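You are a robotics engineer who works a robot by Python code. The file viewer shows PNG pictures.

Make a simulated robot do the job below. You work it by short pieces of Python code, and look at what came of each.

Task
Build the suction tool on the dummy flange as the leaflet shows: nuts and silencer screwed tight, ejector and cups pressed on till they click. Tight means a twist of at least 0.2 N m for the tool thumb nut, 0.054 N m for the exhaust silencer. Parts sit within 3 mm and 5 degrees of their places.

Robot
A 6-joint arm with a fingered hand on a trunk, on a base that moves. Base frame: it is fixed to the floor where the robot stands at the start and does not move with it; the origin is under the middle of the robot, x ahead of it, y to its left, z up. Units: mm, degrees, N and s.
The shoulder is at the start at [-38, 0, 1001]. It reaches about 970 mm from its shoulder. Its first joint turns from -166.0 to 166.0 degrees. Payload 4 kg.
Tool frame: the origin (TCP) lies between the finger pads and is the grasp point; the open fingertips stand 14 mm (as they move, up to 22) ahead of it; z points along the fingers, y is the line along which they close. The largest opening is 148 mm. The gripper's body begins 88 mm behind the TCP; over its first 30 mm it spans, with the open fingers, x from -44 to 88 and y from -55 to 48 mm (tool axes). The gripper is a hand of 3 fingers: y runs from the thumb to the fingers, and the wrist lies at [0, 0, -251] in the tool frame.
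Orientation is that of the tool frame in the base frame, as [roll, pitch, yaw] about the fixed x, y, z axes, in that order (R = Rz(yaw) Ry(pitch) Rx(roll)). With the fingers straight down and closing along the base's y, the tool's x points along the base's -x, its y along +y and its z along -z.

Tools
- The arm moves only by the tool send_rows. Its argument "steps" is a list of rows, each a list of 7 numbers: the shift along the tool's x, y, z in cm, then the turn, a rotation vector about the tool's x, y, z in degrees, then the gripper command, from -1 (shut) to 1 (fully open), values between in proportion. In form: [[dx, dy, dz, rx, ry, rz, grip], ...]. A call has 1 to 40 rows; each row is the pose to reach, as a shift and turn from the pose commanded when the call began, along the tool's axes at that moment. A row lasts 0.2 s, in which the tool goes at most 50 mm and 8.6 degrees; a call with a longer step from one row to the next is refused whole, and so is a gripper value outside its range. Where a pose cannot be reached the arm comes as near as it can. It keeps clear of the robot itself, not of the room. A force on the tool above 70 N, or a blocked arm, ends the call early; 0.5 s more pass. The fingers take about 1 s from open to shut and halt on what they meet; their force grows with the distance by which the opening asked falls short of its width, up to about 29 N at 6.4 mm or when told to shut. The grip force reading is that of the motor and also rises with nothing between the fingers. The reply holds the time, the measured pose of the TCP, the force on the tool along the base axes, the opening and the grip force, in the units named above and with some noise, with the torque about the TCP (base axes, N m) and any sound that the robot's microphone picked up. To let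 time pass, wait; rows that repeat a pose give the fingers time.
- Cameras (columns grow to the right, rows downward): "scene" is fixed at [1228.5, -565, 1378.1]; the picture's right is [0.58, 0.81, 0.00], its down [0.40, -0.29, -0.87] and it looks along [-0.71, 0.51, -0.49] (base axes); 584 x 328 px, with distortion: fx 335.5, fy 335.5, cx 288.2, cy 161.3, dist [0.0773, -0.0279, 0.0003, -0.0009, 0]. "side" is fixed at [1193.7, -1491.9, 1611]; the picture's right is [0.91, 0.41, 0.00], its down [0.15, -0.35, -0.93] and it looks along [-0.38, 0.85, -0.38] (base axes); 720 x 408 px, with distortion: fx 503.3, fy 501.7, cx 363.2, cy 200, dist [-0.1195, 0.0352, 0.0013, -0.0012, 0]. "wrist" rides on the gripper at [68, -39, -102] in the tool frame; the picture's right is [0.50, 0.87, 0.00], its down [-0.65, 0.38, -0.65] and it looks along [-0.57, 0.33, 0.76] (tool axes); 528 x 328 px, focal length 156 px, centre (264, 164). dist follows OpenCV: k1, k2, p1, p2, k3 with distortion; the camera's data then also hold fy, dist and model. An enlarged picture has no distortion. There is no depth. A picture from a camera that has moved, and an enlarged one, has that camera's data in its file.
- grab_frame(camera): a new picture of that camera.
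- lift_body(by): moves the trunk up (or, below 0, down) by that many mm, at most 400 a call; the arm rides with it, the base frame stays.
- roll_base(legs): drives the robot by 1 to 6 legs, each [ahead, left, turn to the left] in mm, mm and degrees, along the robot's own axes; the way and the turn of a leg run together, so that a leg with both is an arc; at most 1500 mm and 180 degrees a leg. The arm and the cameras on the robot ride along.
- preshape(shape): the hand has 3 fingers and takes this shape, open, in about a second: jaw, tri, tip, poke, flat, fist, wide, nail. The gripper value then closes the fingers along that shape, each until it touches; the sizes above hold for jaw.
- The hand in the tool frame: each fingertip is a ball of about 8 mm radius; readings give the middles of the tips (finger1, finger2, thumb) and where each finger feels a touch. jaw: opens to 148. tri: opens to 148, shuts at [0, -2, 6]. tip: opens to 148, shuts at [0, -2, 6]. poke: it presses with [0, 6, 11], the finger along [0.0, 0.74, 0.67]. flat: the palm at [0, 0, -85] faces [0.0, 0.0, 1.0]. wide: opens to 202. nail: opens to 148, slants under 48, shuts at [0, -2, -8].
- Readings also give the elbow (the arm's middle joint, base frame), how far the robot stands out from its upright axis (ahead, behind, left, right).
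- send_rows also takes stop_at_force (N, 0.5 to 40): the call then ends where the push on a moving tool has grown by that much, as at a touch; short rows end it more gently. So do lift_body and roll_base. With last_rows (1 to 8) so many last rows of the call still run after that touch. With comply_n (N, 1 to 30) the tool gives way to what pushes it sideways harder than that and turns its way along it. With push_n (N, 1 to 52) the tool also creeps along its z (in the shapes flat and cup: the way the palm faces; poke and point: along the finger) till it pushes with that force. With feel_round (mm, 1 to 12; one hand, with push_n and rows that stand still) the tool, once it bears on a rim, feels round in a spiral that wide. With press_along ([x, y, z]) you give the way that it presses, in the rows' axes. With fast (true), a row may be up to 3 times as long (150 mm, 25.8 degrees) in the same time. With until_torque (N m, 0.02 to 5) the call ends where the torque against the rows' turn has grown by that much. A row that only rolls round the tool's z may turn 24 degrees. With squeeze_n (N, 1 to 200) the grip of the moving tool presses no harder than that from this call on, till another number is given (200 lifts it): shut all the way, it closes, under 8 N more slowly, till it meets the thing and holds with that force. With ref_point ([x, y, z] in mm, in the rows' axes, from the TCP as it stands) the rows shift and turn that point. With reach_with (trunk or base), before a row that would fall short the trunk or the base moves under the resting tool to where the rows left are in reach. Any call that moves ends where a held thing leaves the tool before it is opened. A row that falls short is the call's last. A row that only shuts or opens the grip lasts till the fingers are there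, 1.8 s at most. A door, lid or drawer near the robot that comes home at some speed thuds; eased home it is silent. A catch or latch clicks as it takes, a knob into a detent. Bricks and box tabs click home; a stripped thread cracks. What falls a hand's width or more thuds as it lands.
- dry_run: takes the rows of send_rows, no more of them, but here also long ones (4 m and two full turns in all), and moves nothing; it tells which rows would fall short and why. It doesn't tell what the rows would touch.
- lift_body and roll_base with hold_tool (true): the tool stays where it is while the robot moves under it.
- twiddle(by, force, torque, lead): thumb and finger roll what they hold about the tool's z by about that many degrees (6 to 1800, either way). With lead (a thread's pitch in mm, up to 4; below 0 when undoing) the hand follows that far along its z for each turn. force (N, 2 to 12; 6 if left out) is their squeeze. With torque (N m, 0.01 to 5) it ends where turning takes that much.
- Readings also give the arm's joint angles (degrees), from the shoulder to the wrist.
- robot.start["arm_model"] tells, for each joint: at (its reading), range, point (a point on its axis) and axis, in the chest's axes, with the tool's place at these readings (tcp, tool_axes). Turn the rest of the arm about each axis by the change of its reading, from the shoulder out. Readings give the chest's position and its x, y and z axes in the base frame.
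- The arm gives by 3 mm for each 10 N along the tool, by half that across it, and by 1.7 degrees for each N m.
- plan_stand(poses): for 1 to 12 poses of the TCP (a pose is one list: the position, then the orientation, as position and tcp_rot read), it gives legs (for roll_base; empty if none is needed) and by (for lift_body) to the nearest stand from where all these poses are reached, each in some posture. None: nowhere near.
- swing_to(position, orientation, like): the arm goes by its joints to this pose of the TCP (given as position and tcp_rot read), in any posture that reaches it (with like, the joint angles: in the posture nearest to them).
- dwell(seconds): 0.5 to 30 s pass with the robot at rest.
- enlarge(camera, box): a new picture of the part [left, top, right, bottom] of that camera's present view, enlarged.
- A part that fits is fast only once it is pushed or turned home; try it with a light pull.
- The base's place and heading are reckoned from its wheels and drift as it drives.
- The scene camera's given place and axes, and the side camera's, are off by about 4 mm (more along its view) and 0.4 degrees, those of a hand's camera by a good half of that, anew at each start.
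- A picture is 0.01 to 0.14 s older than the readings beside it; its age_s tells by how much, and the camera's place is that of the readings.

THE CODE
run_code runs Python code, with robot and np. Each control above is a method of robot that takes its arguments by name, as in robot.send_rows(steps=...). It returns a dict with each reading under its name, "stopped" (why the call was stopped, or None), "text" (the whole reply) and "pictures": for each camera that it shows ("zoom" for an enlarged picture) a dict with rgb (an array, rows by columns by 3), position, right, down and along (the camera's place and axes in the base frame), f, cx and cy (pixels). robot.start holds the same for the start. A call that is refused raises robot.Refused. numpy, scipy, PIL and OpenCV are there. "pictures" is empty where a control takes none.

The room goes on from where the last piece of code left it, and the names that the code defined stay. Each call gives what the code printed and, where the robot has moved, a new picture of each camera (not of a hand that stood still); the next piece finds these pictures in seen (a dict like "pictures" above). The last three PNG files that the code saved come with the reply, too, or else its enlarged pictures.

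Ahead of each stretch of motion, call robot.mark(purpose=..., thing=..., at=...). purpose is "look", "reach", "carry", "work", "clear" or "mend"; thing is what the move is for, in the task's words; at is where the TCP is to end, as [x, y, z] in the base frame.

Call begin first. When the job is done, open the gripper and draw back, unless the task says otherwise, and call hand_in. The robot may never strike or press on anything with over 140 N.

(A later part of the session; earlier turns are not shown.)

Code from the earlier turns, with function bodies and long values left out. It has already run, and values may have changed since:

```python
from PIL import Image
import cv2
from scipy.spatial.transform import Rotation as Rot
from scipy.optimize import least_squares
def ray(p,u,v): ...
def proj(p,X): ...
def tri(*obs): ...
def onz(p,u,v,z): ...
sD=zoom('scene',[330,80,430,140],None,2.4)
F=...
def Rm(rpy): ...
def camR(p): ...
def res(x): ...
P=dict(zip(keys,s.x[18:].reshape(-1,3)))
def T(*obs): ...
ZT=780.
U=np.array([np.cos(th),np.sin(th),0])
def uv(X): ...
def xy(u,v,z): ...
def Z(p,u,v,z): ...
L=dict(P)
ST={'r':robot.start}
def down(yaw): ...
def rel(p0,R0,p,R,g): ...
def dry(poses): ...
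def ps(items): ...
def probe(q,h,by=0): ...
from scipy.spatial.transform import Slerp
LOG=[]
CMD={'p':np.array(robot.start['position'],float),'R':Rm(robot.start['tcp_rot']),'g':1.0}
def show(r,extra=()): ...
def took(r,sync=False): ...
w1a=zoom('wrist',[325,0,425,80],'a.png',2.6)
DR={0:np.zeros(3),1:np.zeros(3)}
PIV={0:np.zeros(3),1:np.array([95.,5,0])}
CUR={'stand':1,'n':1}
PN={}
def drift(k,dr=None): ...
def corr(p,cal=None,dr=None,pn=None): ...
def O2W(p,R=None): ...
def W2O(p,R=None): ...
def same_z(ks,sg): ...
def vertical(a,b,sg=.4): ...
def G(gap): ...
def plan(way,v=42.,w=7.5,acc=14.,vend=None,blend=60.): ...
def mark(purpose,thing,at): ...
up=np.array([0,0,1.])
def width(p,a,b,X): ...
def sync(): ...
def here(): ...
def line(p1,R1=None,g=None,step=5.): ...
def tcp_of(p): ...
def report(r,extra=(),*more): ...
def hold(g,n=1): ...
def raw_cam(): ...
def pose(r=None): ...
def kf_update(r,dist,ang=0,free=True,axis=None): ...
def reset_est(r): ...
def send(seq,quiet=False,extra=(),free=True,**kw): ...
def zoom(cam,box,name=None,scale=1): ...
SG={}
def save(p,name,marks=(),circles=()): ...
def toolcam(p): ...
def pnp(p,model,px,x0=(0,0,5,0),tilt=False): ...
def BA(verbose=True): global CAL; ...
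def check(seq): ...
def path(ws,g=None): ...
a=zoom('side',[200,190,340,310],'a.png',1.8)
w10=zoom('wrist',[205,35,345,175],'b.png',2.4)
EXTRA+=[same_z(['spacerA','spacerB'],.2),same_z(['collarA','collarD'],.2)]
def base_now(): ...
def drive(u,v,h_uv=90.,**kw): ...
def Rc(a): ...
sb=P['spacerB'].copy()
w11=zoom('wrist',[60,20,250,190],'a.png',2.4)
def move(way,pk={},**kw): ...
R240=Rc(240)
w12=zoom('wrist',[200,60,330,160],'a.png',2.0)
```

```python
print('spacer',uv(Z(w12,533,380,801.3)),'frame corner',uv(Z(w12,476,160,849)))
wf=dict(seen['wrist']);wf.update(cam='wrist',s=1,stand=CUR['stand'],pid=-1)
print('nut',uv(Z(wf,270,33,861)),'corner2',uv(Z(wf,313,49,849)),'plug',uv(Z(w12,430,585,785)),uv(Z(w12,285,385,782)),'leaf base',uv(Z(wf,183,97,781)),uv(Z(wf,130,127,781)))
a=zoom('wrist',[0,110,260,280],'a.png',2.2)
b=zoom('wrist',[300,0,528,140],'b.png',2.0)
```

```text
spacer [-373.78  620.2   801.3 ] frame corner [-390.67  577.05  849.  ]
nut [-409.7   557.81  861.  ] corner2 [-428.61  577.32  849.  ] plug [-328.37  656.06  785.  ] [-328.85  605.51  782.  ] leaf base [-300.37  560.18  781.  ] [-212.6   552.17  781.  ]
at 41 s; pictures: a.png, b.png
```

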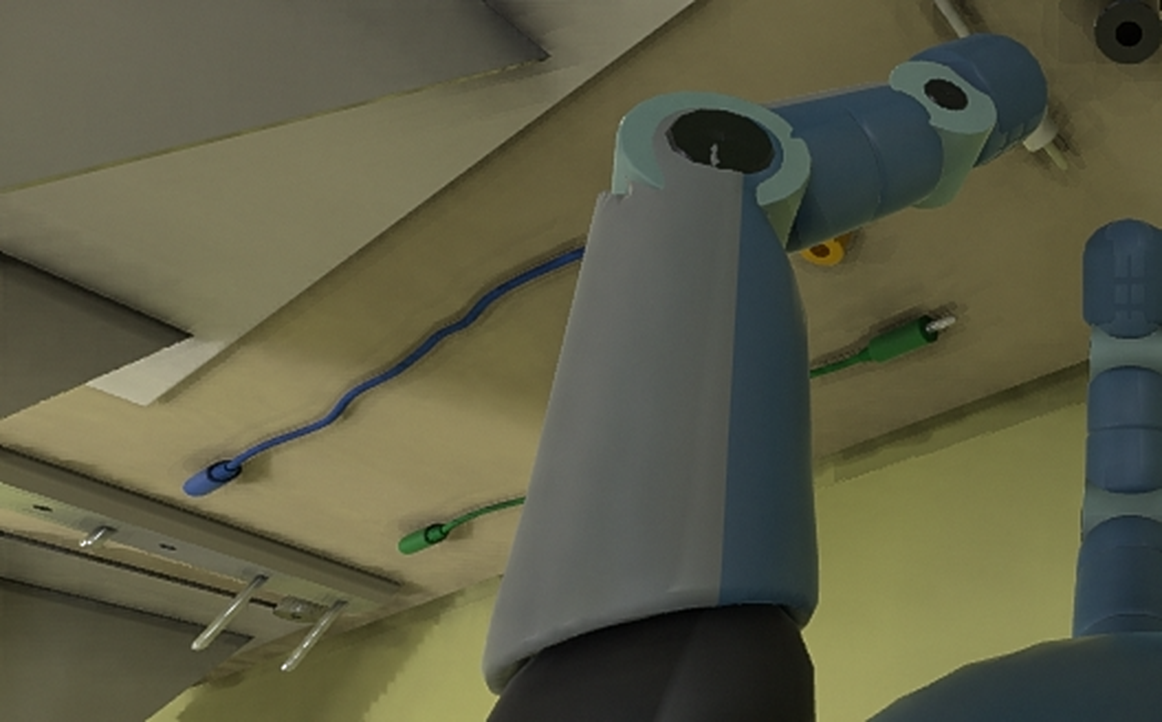

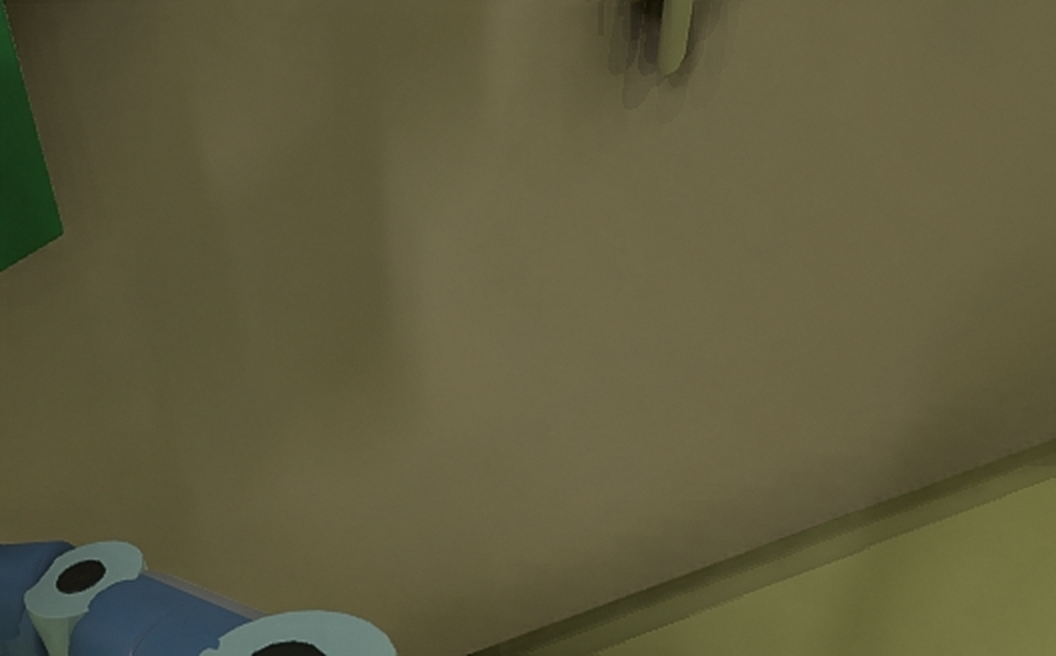

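```python
F['spacerB'].append((w12,533,380)); F['collarD'].append((a,822,250))
def grasp(top,R,depth,dia,sq,extra_open=14,via=None,ask=None,pk=dict(v=30,acc=9)):
    """top: centre of the part's top; tips take it depth below the top"""
    gp=top-up*depth+up*6
    seq=plan(([] if via is None else via)+[(gp+up*14,R,G(dia-4+extra_open)),(gp,R,G(dia-4+extra_open))],**pk)
    p_,R_,_=seq[-1]; g=-1. if ask is None else G(ask)
    seq+=[(p_,R_,g),(p_,R_,g)]
    c=check(seq); assert 'every row' in c,c
    return send(seq,extra=('fingertips',),squeeze_n=sq)
sb=Z(w12,533,380,801.3)
r=grasp(sb,R240,6,16,10)
w13=zoom('wrist',[220,110,310,170],'a.png',2.0)
```

```text
t=43.4 uv=[-373.64  620.11  801.5 ] rpy=[-179.96    0.1   175.46] F=[0.4, 0.5, 0.8] M=[-0.02, 0.01, -0.01] gap=12.8 ff=9.6 inn [ 0.14 -0.35  0.46] [-0.09 -0.18  0.11] rows 8
    mean force : [0.1, -0.18, 0.3]
    fingertips : [[12.9, 5.7, 5.6], [-13.0, 6.1, 6.7], [0.2, -14.6, 6.1]]
    touch : [[7.8, 3.7, 5.6], [-7.5, 4.2, 6.6], [0.7, -8.5, 6.2]]
at 43 s; pictures: scene, wrist, side, a.png
```

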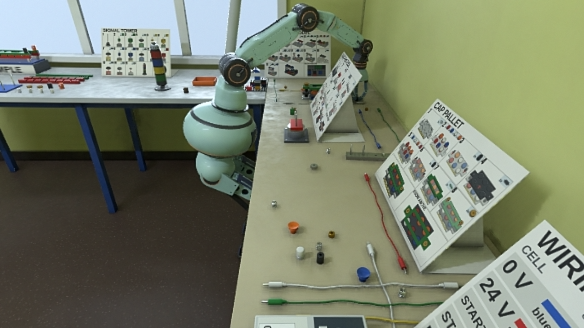

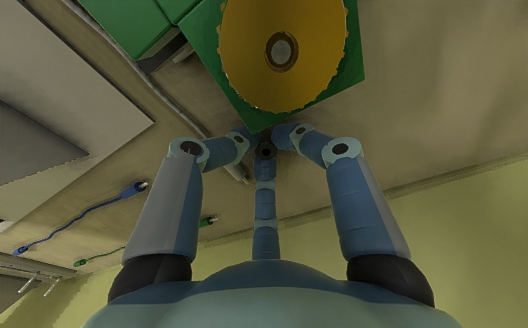

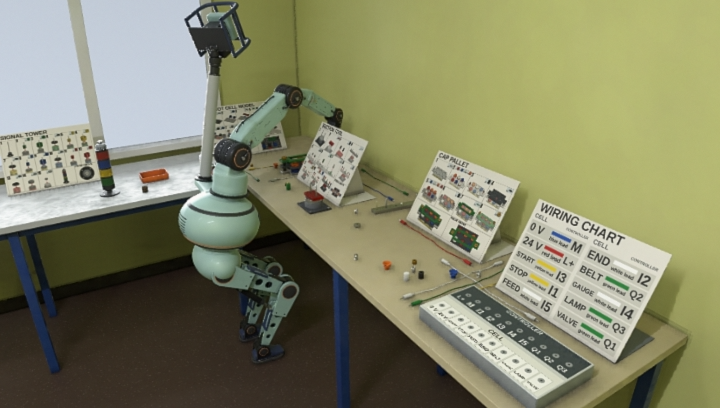

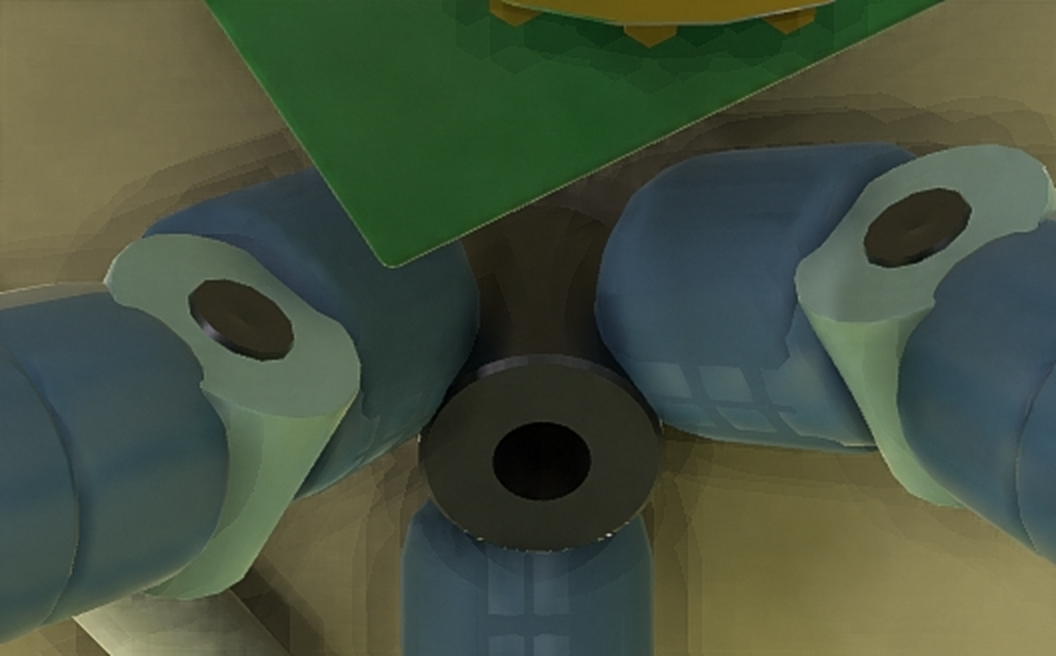

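```python
def intool(p,u,v,z):
    o,d=ray(toolcam(p),u,v); return o+d*(z-o[2])/d[2]
print(intool(w13,542,461,0.2))
p,R=here(); H=p[2]-ZT   # bottom of the part below the TCP
tp=P['studLtop']+up*(H+24)
mark('carry','black spacer',np.r_[tp[:2],836.4+H])
r=move([(p+up*110,R,None),(xy(-425,560,960),R,None),(xy(-400,310,965),R,None),(tp-U*60+up*15,R,None),(tp,R,None)],pk=dict(blend=90),extra=('fingertips','joint angles'))
w14=zoom('wrist',[200,45,340,170],'a.png',2.6)
```

```text
[ 0.47 -0.21  0.2 ]
t=48.7 uv=[ 30.79 283.28 935.21] rpy=[-180.      0.14  175.5 ] F=[0.6, -0.2, -0.9] M=[0.01, 0.01, -0.01] gap=12.4 ff=10.6 inn [-1.36  0.81  3.98] [ 0.04 -0.06  0.06] rows 24
    fingertips : [[12.6, 6.6, 5.7], [-13.6, 7.1, 5.6], [0.8, -13.4, 5.6]]
    touch : [[7.5, 5.0, 5.9], [-7.6, 5.5, 6.5], [-0.8, -7.9, 5.8]]
    joint angles : [38.8, -11.0, 0.0, 131.3, 9.0, 50.9, -74.5]
at 49 s; pictures: scene, wrist, side, a.png
```

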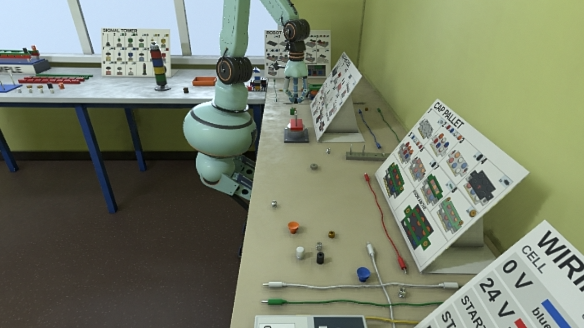

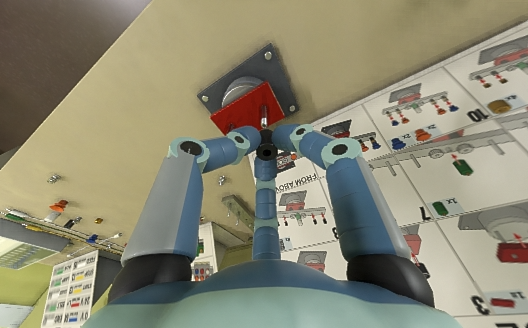

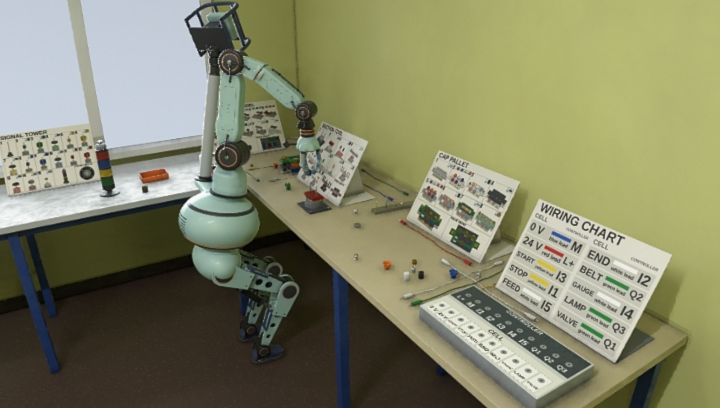

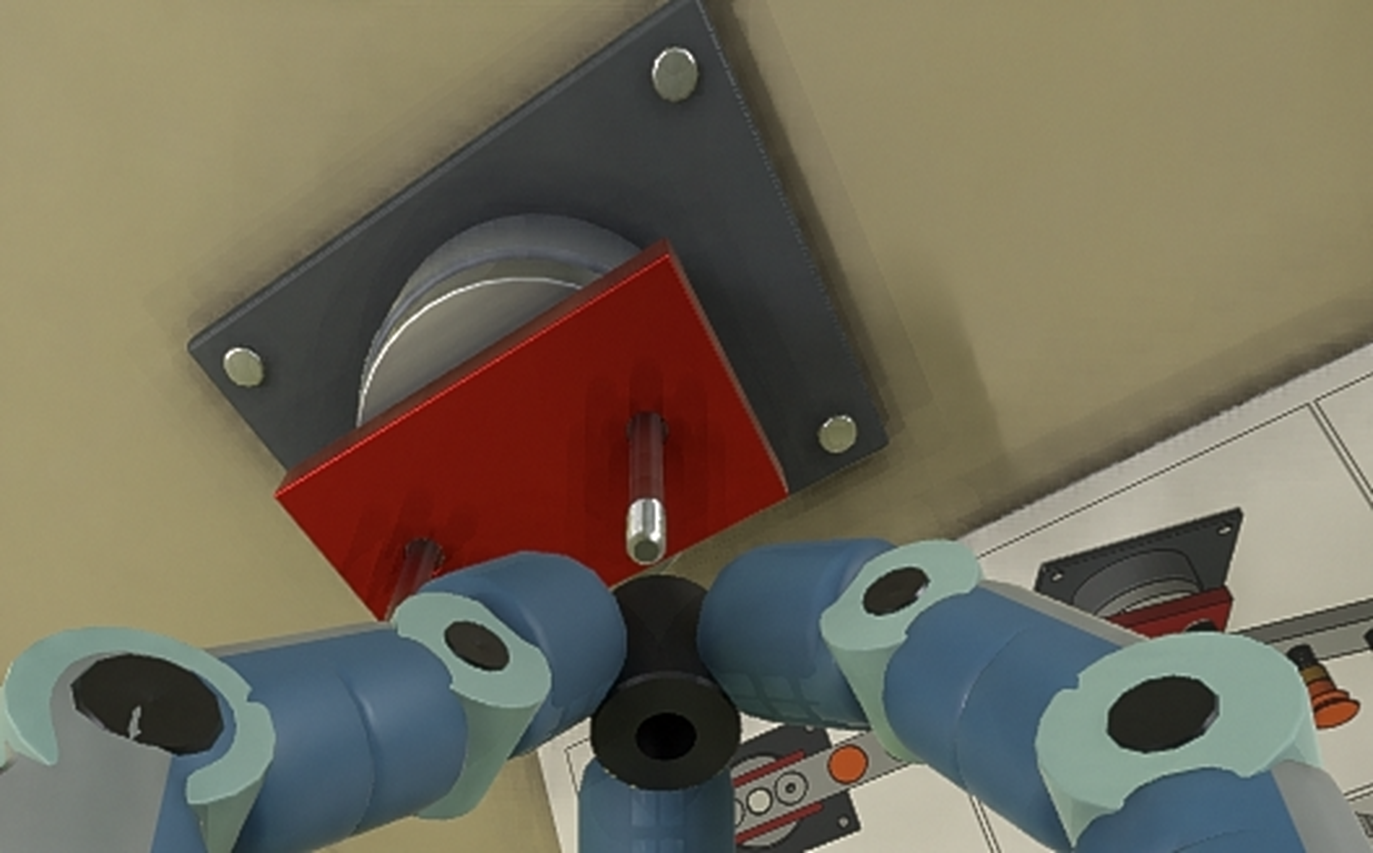

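```python
for k,c_ in dict(boltNL=(674,74),boltNR=(242,367),studLtop=(646,549)).items(): F[k].append((w14,*c_))
F['boltFL']=[(w14,837,434),(w1a,620,746),(w11,584,191)]
F['ejtop'].append((w11,1254,397))
EXTRA+=[same_z(['boltFL','boltFR'],.2)]
SG[w14['pid']]=1.5;SG[w12['pid']]=1.2;SG[w11['pid']]=1.
BA()
def rel_tool(p,X):
    q=corr(p); t=toolcam(p); return t['position']+camR(t)@camR(q).T@(X-q['position'])
print('stud in tool',rel_tool(w14,P['studLtop']),'by ray',intool(w14,646,549,rel_tool(w14,P['studLtop'])[2]))
print('hole',intool(w14,666,736,0.2))
print({k:PN[k][:3] for k in PN})
def circ_tool(p,name,items):
    s=p['s']; im=Image.fromarray(p['rgb']); im=np.array(im.resize((int(round(im.width*s)),int(round(im.height*s))),Image.LANCZOS)); q=toolcam(p)
    for X,rad in items:
        for t in np.linspace(0,2*np.pi,24,endpoint=False):
            u,v=proj(q,np.array(X)+rad*np.array([np.cos(t),np.sin(t),0])); cv2.circle(im,(int(round(u)),int(round(v))),1,(255,0,255),-1)
    Image.fromarray(im).save(name)
h=intool(w14,666,736,0.2)
w14b=zoom('wrist',[235,112,295,167],None,2.0)
circ_tool(w14b,'a.png',[(h,8.5),(h+[0,0,21.3],8.5),(rel_tool(w14,P['studLtop']),2)])
```

```text
outlier boltNR wrist 1 [ 1.25 -8.08]
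cost 62.1 n 249 wrist [-1.83  1.14  3.55 -0.16  0.12  0.12] drift {1: array([ 0.76, -0.31, -0.33]), 2: array([ 1.52,  0.16, -0.16])} last pn [ 0.23 -0.84  0.09  0.01  0.02  0.01]
stud in tool [-1.82 -0.75 48.77] by ray [-1.71 -0.71 48.77]
hole [0.24 0.73 0.2 ]
{0: array([-0.13, -0.2 ,  0.37]), 1: array([0.36, 0.58, 0.51]), 2: array([ 0.11,  0.17, -0.42]), 4: array([-0.7 , -0.4 ,  0.17]), 8: array([-0.87, -1.2 ,  0.73]), 9: array([-1.02,  1.63, -1.49]), 10: array([ 0.  ,  0.28, -0.16]), 13: array([ 0.32, -0.13,  0.13]), 14: array([-0.23, -0.01, -0.06]), 16: array([ 0.17, -0.14,  0.25]), 17: array([ 0.01,  0.14, -0.31]), 18: array([-0.04,  0.58,  0.03]), 20: array([ 0.23, -0.84,  0.09])}
at 49 s; pictures: a.png
```

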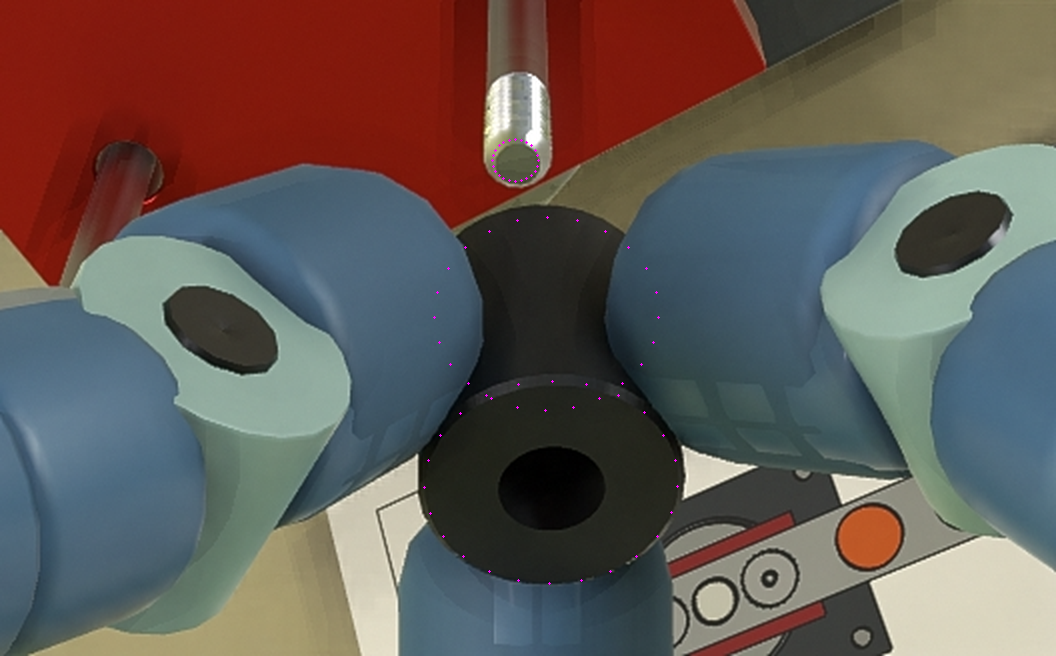

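```python
def insert(dxy,d_in,d_end,over=2.5,f=3.,rot=None,**kw):
    """dxy: shift in tool axes; d_in: way down to the pin's tip; d_end: way down to the seat"""
    p0,R=CMD['p'].copy(),CMD['R']; s=R@np.array([dxy[0],dxy[1],0.]); s[2]=0
    R1=R if rot is None else rot; sl=Slerp([0,1],Rot.from_matrix([R,R1]))
    ds=list(np.linspace(0,d_in-3,max(2,int(np.ceil((d_in-3)/5)))+1)[1:]); n0=len(ds)
    ds+=[d_in-.5,d_in+2]
    if d_end-4>d_in+3: ds+=list(np.linspace(d_in+2,d_end-3,int(np.ceil((d_end-5-d_in)/5))+1)[1:])
    ds+=list(np.arange(ds[-1]+1.5,d_end+over+.1,1.5))
    seq=[(p0+s*min(1,(i+1)/max(1,n0-1))-up*d,sl([min(1,(i+1)/max(1,n0-1))]).as_matrix()[0],CMD['g']) for i,d in enumerate(ds)]
    r=send(seq,stop_at_force=f,extra=('fingertips',),**kw); print('    went down',p0[2]-pose()[0][2],'expected',d_end)
    return r
st=rel_tool(w14,P['studLtop'])
r=insert(np.array([-1.75,-.73])-h[:2],st[2]-22,st[2]-22+49.5)
```

```text
t=50.8 uv=[ 33.1  282.39 907.15] rpy=[-179.96    0.16  175.63] F=[0.0, -0.8, 2.2] M=[0.03, 0.02, -0.02] gap=11.1 ff=10.1 inn [-0.22 -1.79 49.71] [-0.07 -0.03 -0.04] rows 19
    STOP stopped in row 8: the force on the tool changed by as much as was asked; the commanded pose now lies on the row's line, as far along as the tool got
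    fingertips : [[12.6, 6.6, 5.7], [-13.6, 7.1, 5.6], [0.0, -13.1, 6.2]]
    touch : [[7.1, 5.3, 5.9], [-8.0, 4.9, 5.7], [-0.2, -8.1, 5.5]]
    went down 28.062828396927557 expected 76.27489169930932
at 51 s; pictures: scene, wrist, side
```

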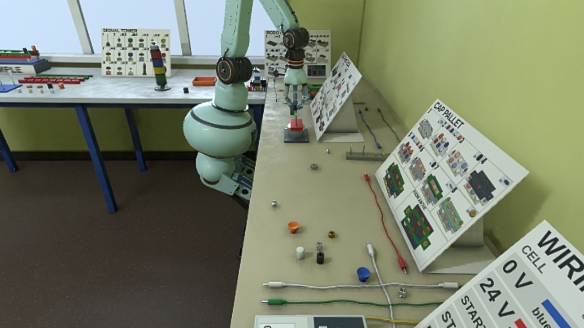

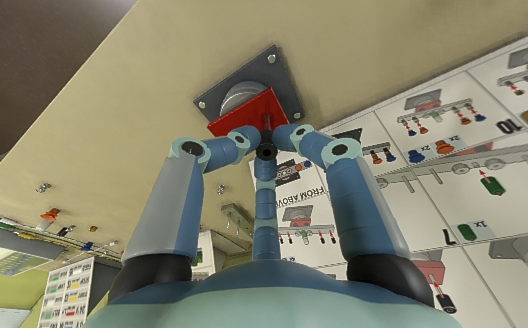

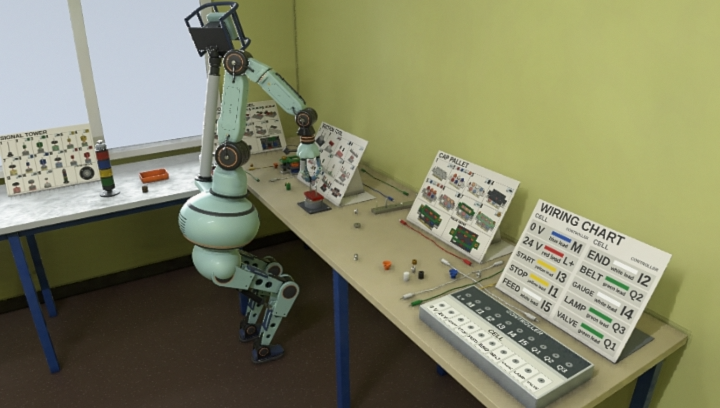

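```python
w15=zoom('wrist',[190,45,340,170],'a.png',2.6)
w15b=zoom('wrist',[235,108,295,163],None,2.0)
circ_tool(w15b,'b.png',[(h,9),(h+[0,0,22],9),(h+[0,0,22+20],3),(h+[0,0,22+48],3)])
s15=zoom('scene',[275,85,320,125],'c.png',2.0)
```

```text
at 51 s; pictures: a.png, b.png, c.png
```

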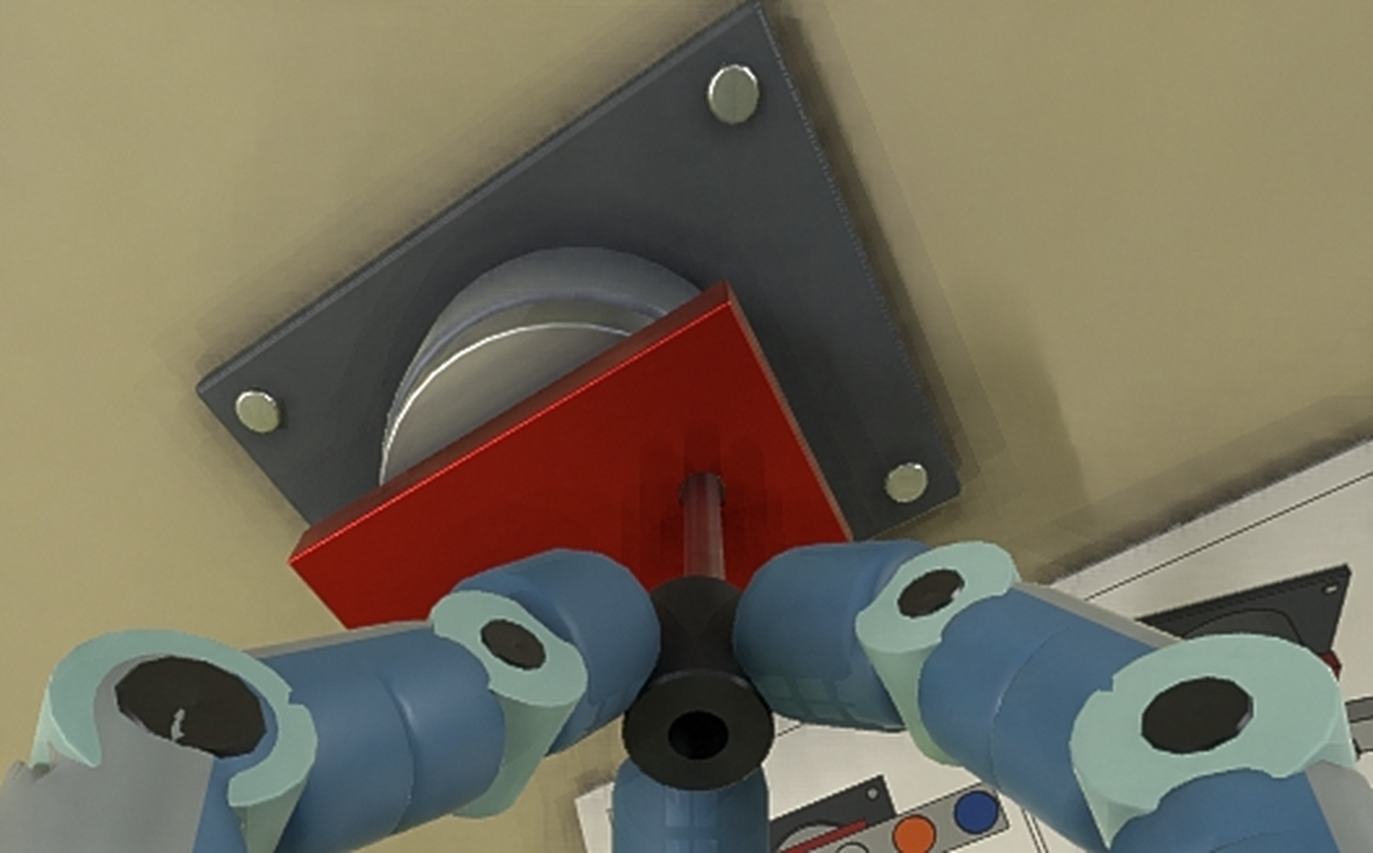

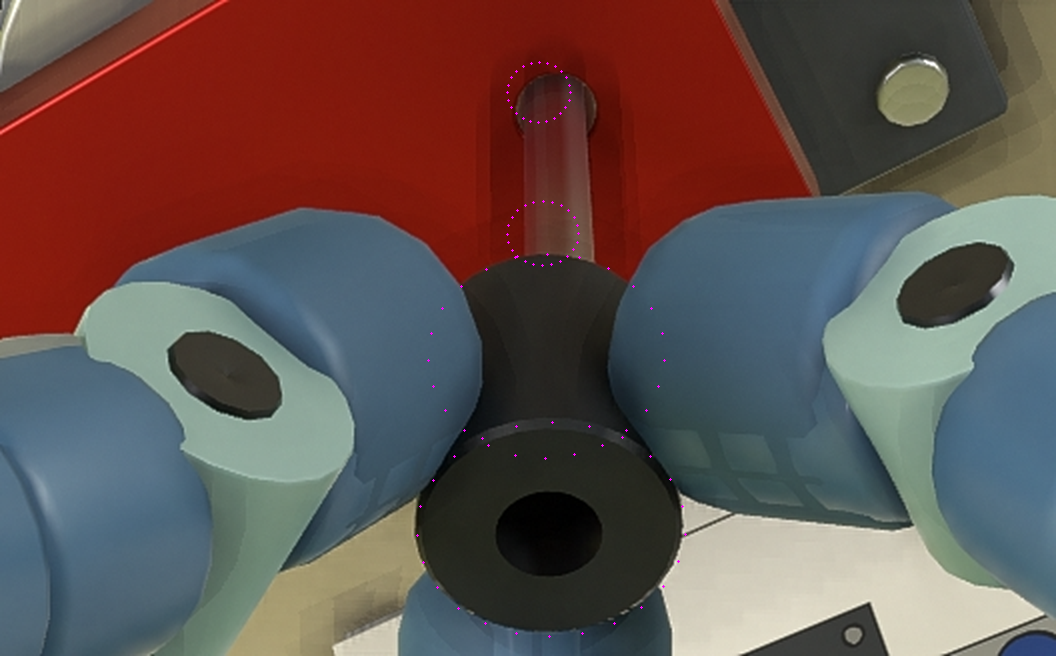

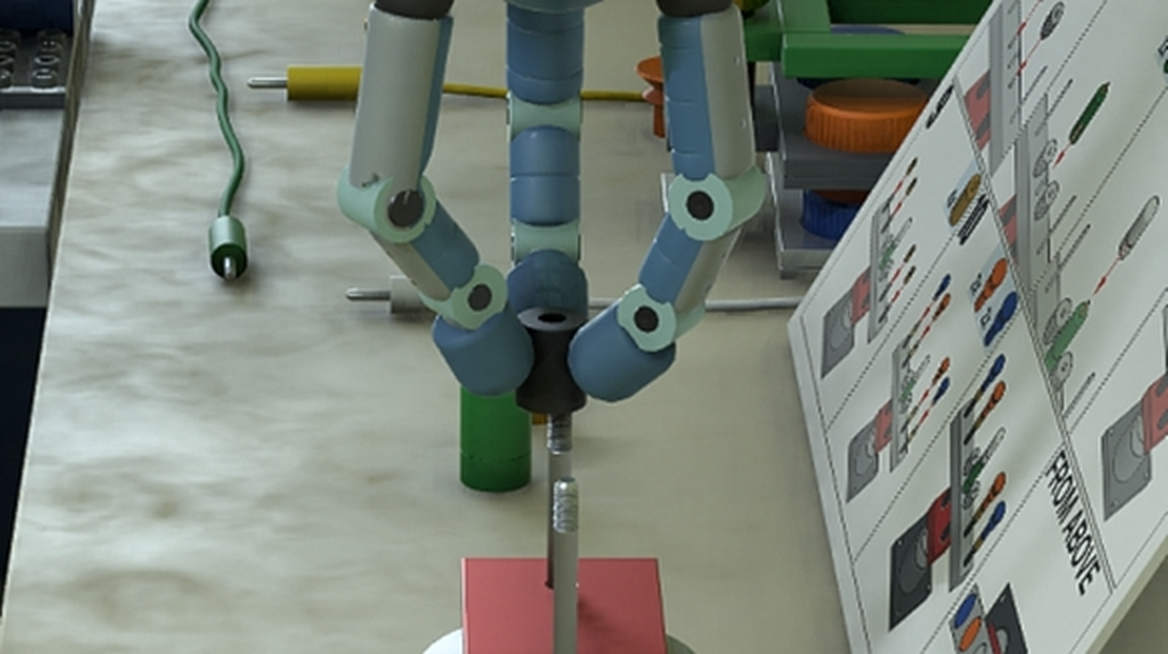

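```python
def loc(p,obs,verbose=True):
    """camera pose from landmarks; returns function world->tool and the true TCP in the world"""
    q0=dict(p); q0['pid']=-1
    def f(x):
        q=corr(q0,pn={-1:x}); return np.r_[np.ravel([(proj(q,P[k])-c)/1.3 for k,c in obs.items()]),x[:3]/3,x[3:]/.1]
    s=least_squares(f,np.zeros(6)); q=corr(q0,pn={-1:s.x}); t=toolcam(p)
    R=camR(q)@camR(t).T; tcp=q['position']-R@t['position']
    if verbose: print('loc: true-est',tcp-O2W(p['tcp'][0]),'rot',s.x[3:],'res',np.abs(s.fun[:-6]).max().round(1))
    return tcp,R
t14,R14=loc(w14,dict(boltNL=(674,74),boltNR=(242,367),studLtop=(646,549),boltFL=(837,434)))
t15,R15=loc(w15,dict(boltNL=(734,94),boltNR=(257,411),boltFL=(906,482)))
print('moved',R14.T@(t15-t14),'asked',np.array([-1.75,-.73])-h[:2], 'uv',uv(t15-t14))
print('stud in tool',R15.T@(P['studLtop']-t15),'hole',intool(w15b,549,533,0.2))
for l in LOG[-4:]: print(l['joint angles'],l['position'],l['chest position'])
```

```text
loc: true-est [-0.61 -0.03 -0.72] rot [0.03 0.05 0.01] res 0.9
loc: true-est [-0.65 -0.66  0.2 ] rot [-0.01  0.03 -0.02] res 0.8
moved [-1.91 -3.04 27.15] asked [-1.99 -1.46] uv [  3.22  -1.63 -27.15]
stud in tool [ 0.16  2.31 21.54] hole [0.27 0.57 0.2 ]
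[-21.9, 38.3, 0.0, 64.8, -4.4, 66.2, -7.3] [41.0, 722.7, 863.7] [-128.7, 78.5, 1006.3]
[-21.8, 42.4, 0.0, 67.7, -5.2, 59.5, -6.5] [40.5, 722.2, 802.2] [-128.7, 78.5, 1006.3]
[38.8, -11.0, 0.0, 131.3, 9.0, 50.9, -74.5] [183.9, 216.8, 935.9] [-128.8, 78.5, 1006.3]
[38.7, -8.0, 0.0, 133.7, 9.7, 45.6, -75.5] [185.6, 213.7, 907.8] [-128.8, 78.5, 1006.3]
at 51 s; pictures: none, as the robot has not moved
```

```python
p0,R=CMD['p'].copy(),CMD['R']; s_=R@np.array([-.1,1.75,0]); s_[2]=0; g=CMD['g']
ds=[1.5,4]+list(np.linspace(4,46,10)[1:])+[47.5,49,50.5,52]
seq=[(p0+up*1.5+s_*.5,R,g),(p0+up*1.5+s_,R,g),(p0+s_,R,g)]+[(p0+s_-up*d,R,g) for d in ds]
r=send(seq,stop_at_force=3.5,extra=('fingertips','joint angles')); print(p0[2]-pose()[0][2])
```

```text
t=54.0 uv=[ 32.34 283.54 871.16] rpy=[-179.94    0.16  175.65] F=[1.7, -0.4, -0.5] M=[0.01, -0.02, 0.0] gap=11.0 ff=9.6 inn [-0.55 -0.95 16.02] [-0.05  0.    0.03] rows 18
    STOP stopped in row 14: the force on the tool changed by as much as was asked; the commanded pose now lies on the row's line, as far along as the tool got
    fingertips : [[11.8, 8.2, 6.1], [-13.6, 7.1, 5.6], [0.0, -13.1, 6.2]]
    touch : [[7.4, 6.7, 5.9], [-8.0, 6.3, 6.2], [-0.5, -8.1, 5.7]]
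    joint angles : [37.5, -3.7, 0.0, 136.1, 10.7, 38.7, -75.9]
35.98157469625687
at 54 s; pictures: scene, wrist, side
```

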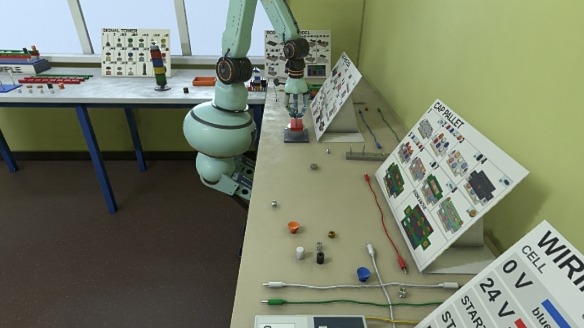

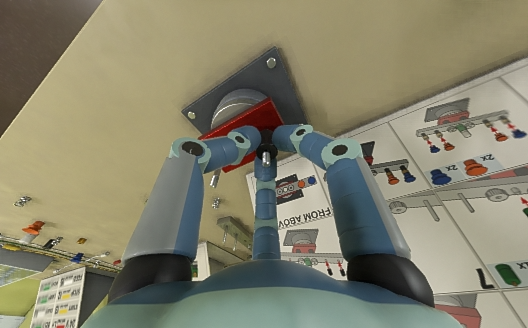

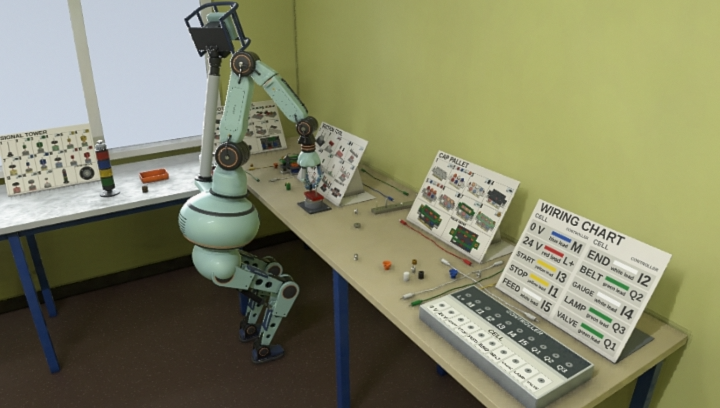

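```python
p0,R=CMD['p'].copy(),CMD['R']; s_=R@np.array([-.2,1.1,0]); s_[2]=0; g=CMD['g']
seq=[(p0+s_-up*d,R,g) for d in (2,6,9.5,11.5,13,14.5,16)]
r=send(seq,stop_at_force=4,extra=('fingertips','joint angles')); print(p0[2]-pose()[0][2])
s16=zoom('scene',[275,95,320,135],'c.png',1.6)
```

```text
t=56.1 uv=[ 32.31 284.65 859.23] rpy=[-179.95    0.18  175.64] F=[-0.2, -0.1, 1.5] M=[0.01, 0.0, 0.03] gap=11.1 ff=10.2 inn [ 1.12 -0.53  4.07] [ 0.01 -0.07 -0.01] rows 7
    STOP stopped in row 7: the force on the tool changed by as much as was asked; the commanded pose now lies on the row's line, as far along as the tool got
    fingertips : [[11.8, 8.2, 6.1], [-12.6, 7.4, 6.2], [0.0, -13.1, 6.2]]
    touch : [[7.2, 5.5, 5.9], [-7.7, 5.3, 6.3], [0.3, -7.6, 5.8]]
    joint angles : [37.1, -1.9, 0.0, 136.7, 11.3, 36.4, -76.2]
11.934726982715915
at 56 s; pictures: scene, wrist, side, c.png
```

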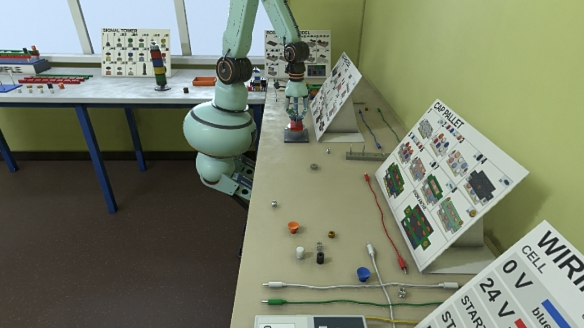

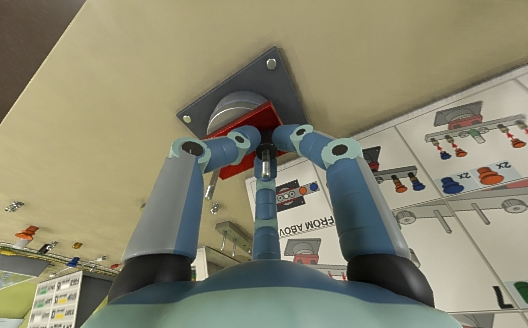

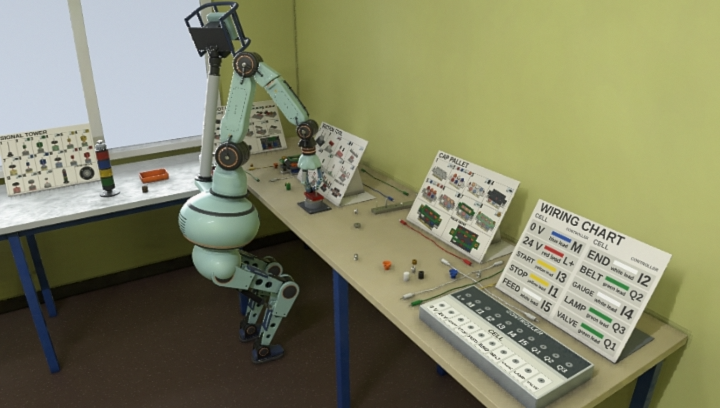

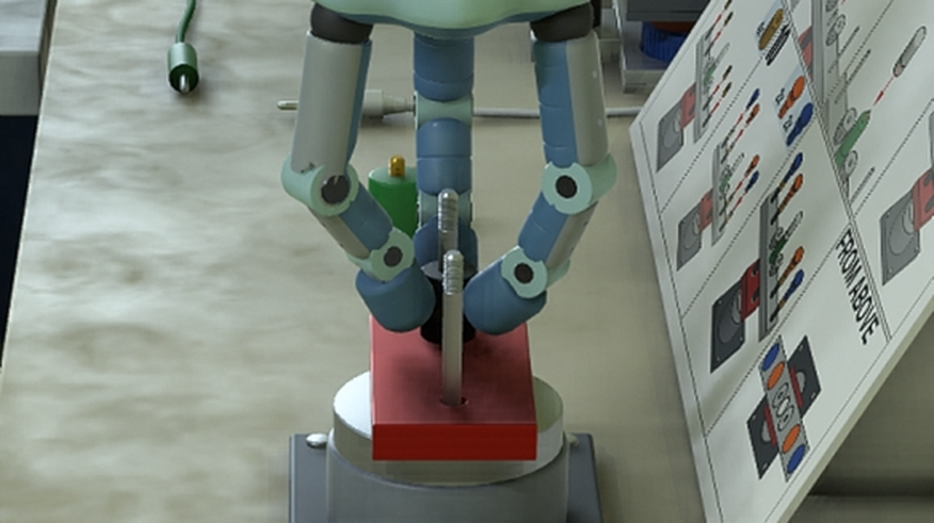

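```python
def release(gap,rise,thing,n=1,then=None):
    p,R=here(); mark('clear',thing,p+up*rise)
    seq=hold(G(gap),n); CMD['g']=G(gap)
    seq+=plan([(p+up*rise,R,G(gap))]+(then or []))
    return send(seq)
r=release(28,75,'black spacer',2)
mark('reach','black spacer',P['spacerA'])
r=drive(306,33,125)
a=zoom('side',[230,180,400,408],'a.png',1.6)
```

```text
t=58.6 uv=[ 32.04 284.51 933.81] rpy=[-179.95    0.26  175.64] F=[-0.7, -0.8, -0.3] M=[-0.03, 0.0, 0.01] gap=27.3 ff=0.1 inn [-1.04  0.13 -1.08] [-0.01 -0.18 -0.01] rows 8
leg [-163.04 -434.94] 35.320247416517056
t=66.5 uv=[266.32 306.07 933.28] rpy=[-179.99    0.2  -155.25] F=[-0.3, 0.6, 0.5] M=[0.0, 0.0, 0.0] gap=27.3 ff=0.2
    STOP stopped in leg 1: the robot was blocked (the scanner: something stands in the base's way); the commanded pose is now the measured one
    joint angles : [38.7, -10.6, 0.0, 131.2, 8.9, 50.5, -74.4]
    robot x, y, heading : [193.0, -105.4, 84.7]
    stops so far : 1
base uv [219.78  22.79   0.  ] 84.36465947983024
at 67 s; pictures: scene, wrist, side, a.png
```

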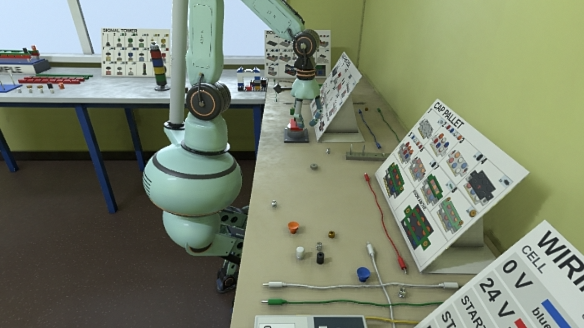

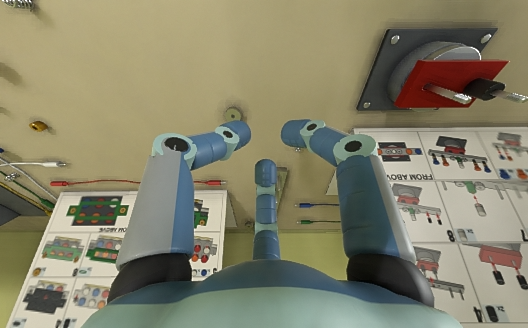

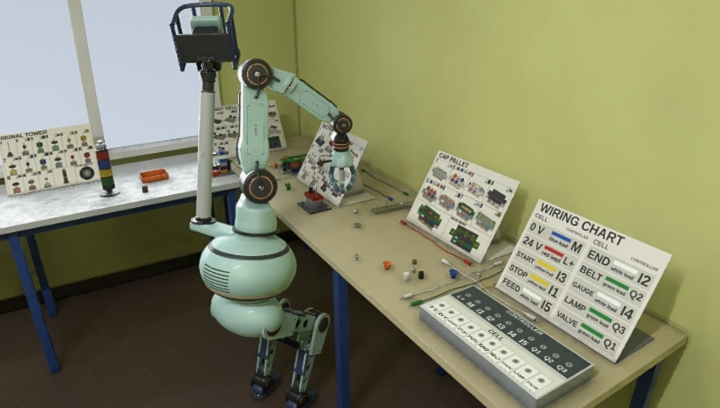

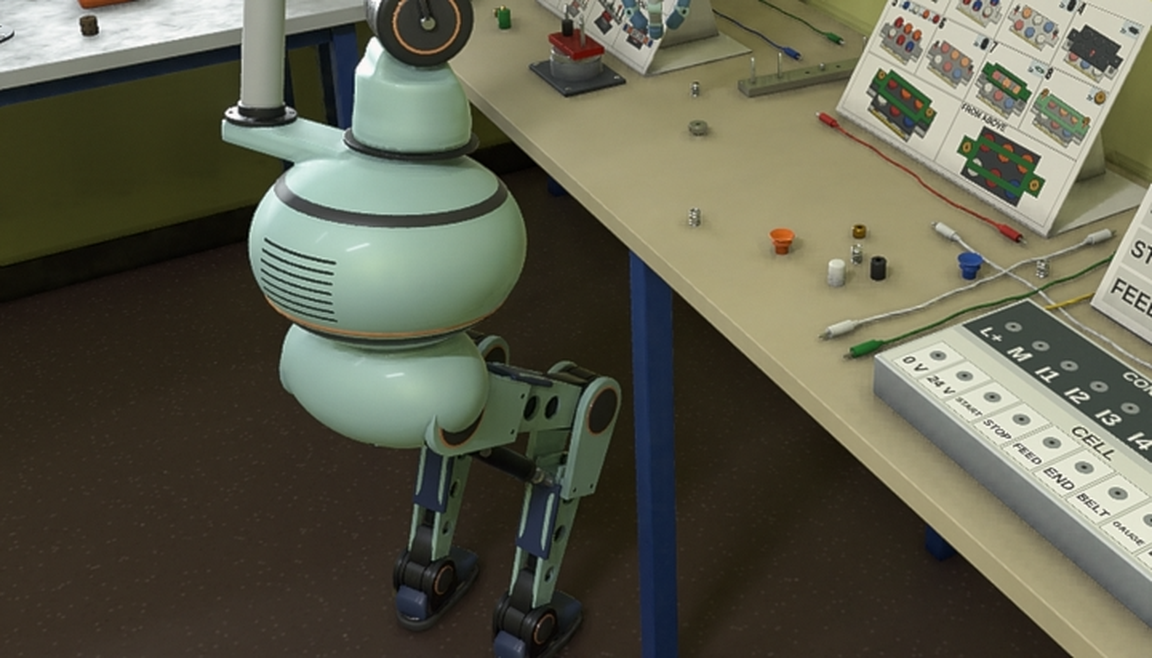

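```python
w17=zoom('wrist',[350,15,528,125],'a.png',2.4)
r=took(robot.preshape(shape='nail')); CMD['g']=1.; report(r,('fingertips',))
sa=P['spacerA']; R275=Rc(275)
r=move([(np.r_[sa[:2],925]-U*60,R275,G(40)),(np.r_[sa[:2],880],R275,G(30)),(np.r_[sa[:2],850],R275,G(26))],extra=('fingertips','joint angles'))
w18=zoom('wrist',[170,60,350,175],'b.png',2.4)
s18=zoom('scene',[285,190,375,270],'c.png',2.4)
```

```text
t=67.4 uv=[266.32 306.07 933.28] rpy=[-179.99    0.2  -155.25] F=[-0.1, -0.1, 0.3] M=[-0.01, 0.0, 0.0] gap=139.1 ff=0.1
    fingertips : [[69.8, 40.1, 6.7], [-70.2, 40.3, 7.1], [-0.3, -81.1, 6.4]]
    stops so far : 1
t=71.4 uv=[751.5  315.98 850.03] rpy=[-179.9     0.31 -149.55] F=[0.3, 0.8, 0.5] M=[0.0, -0.01, 0.0] gap=26.3 ff=0.0 inn [ 0.15 -0.03  0.05] [ 0.07 -0.32  0.05] rows 17
    fingertips : [[15.6, 8.8, -9.7], [-15.8, 9.4, -9.8], [-0.8, -20.5, -9.5]]
    joint angles : [88.3, 44.2, 0.0, 75.1, 13.2, 60.7, -131.0]
    stops so far : 1
at 71 s; pictures: scene, wrist, side, a.png, b.png, c.png
```

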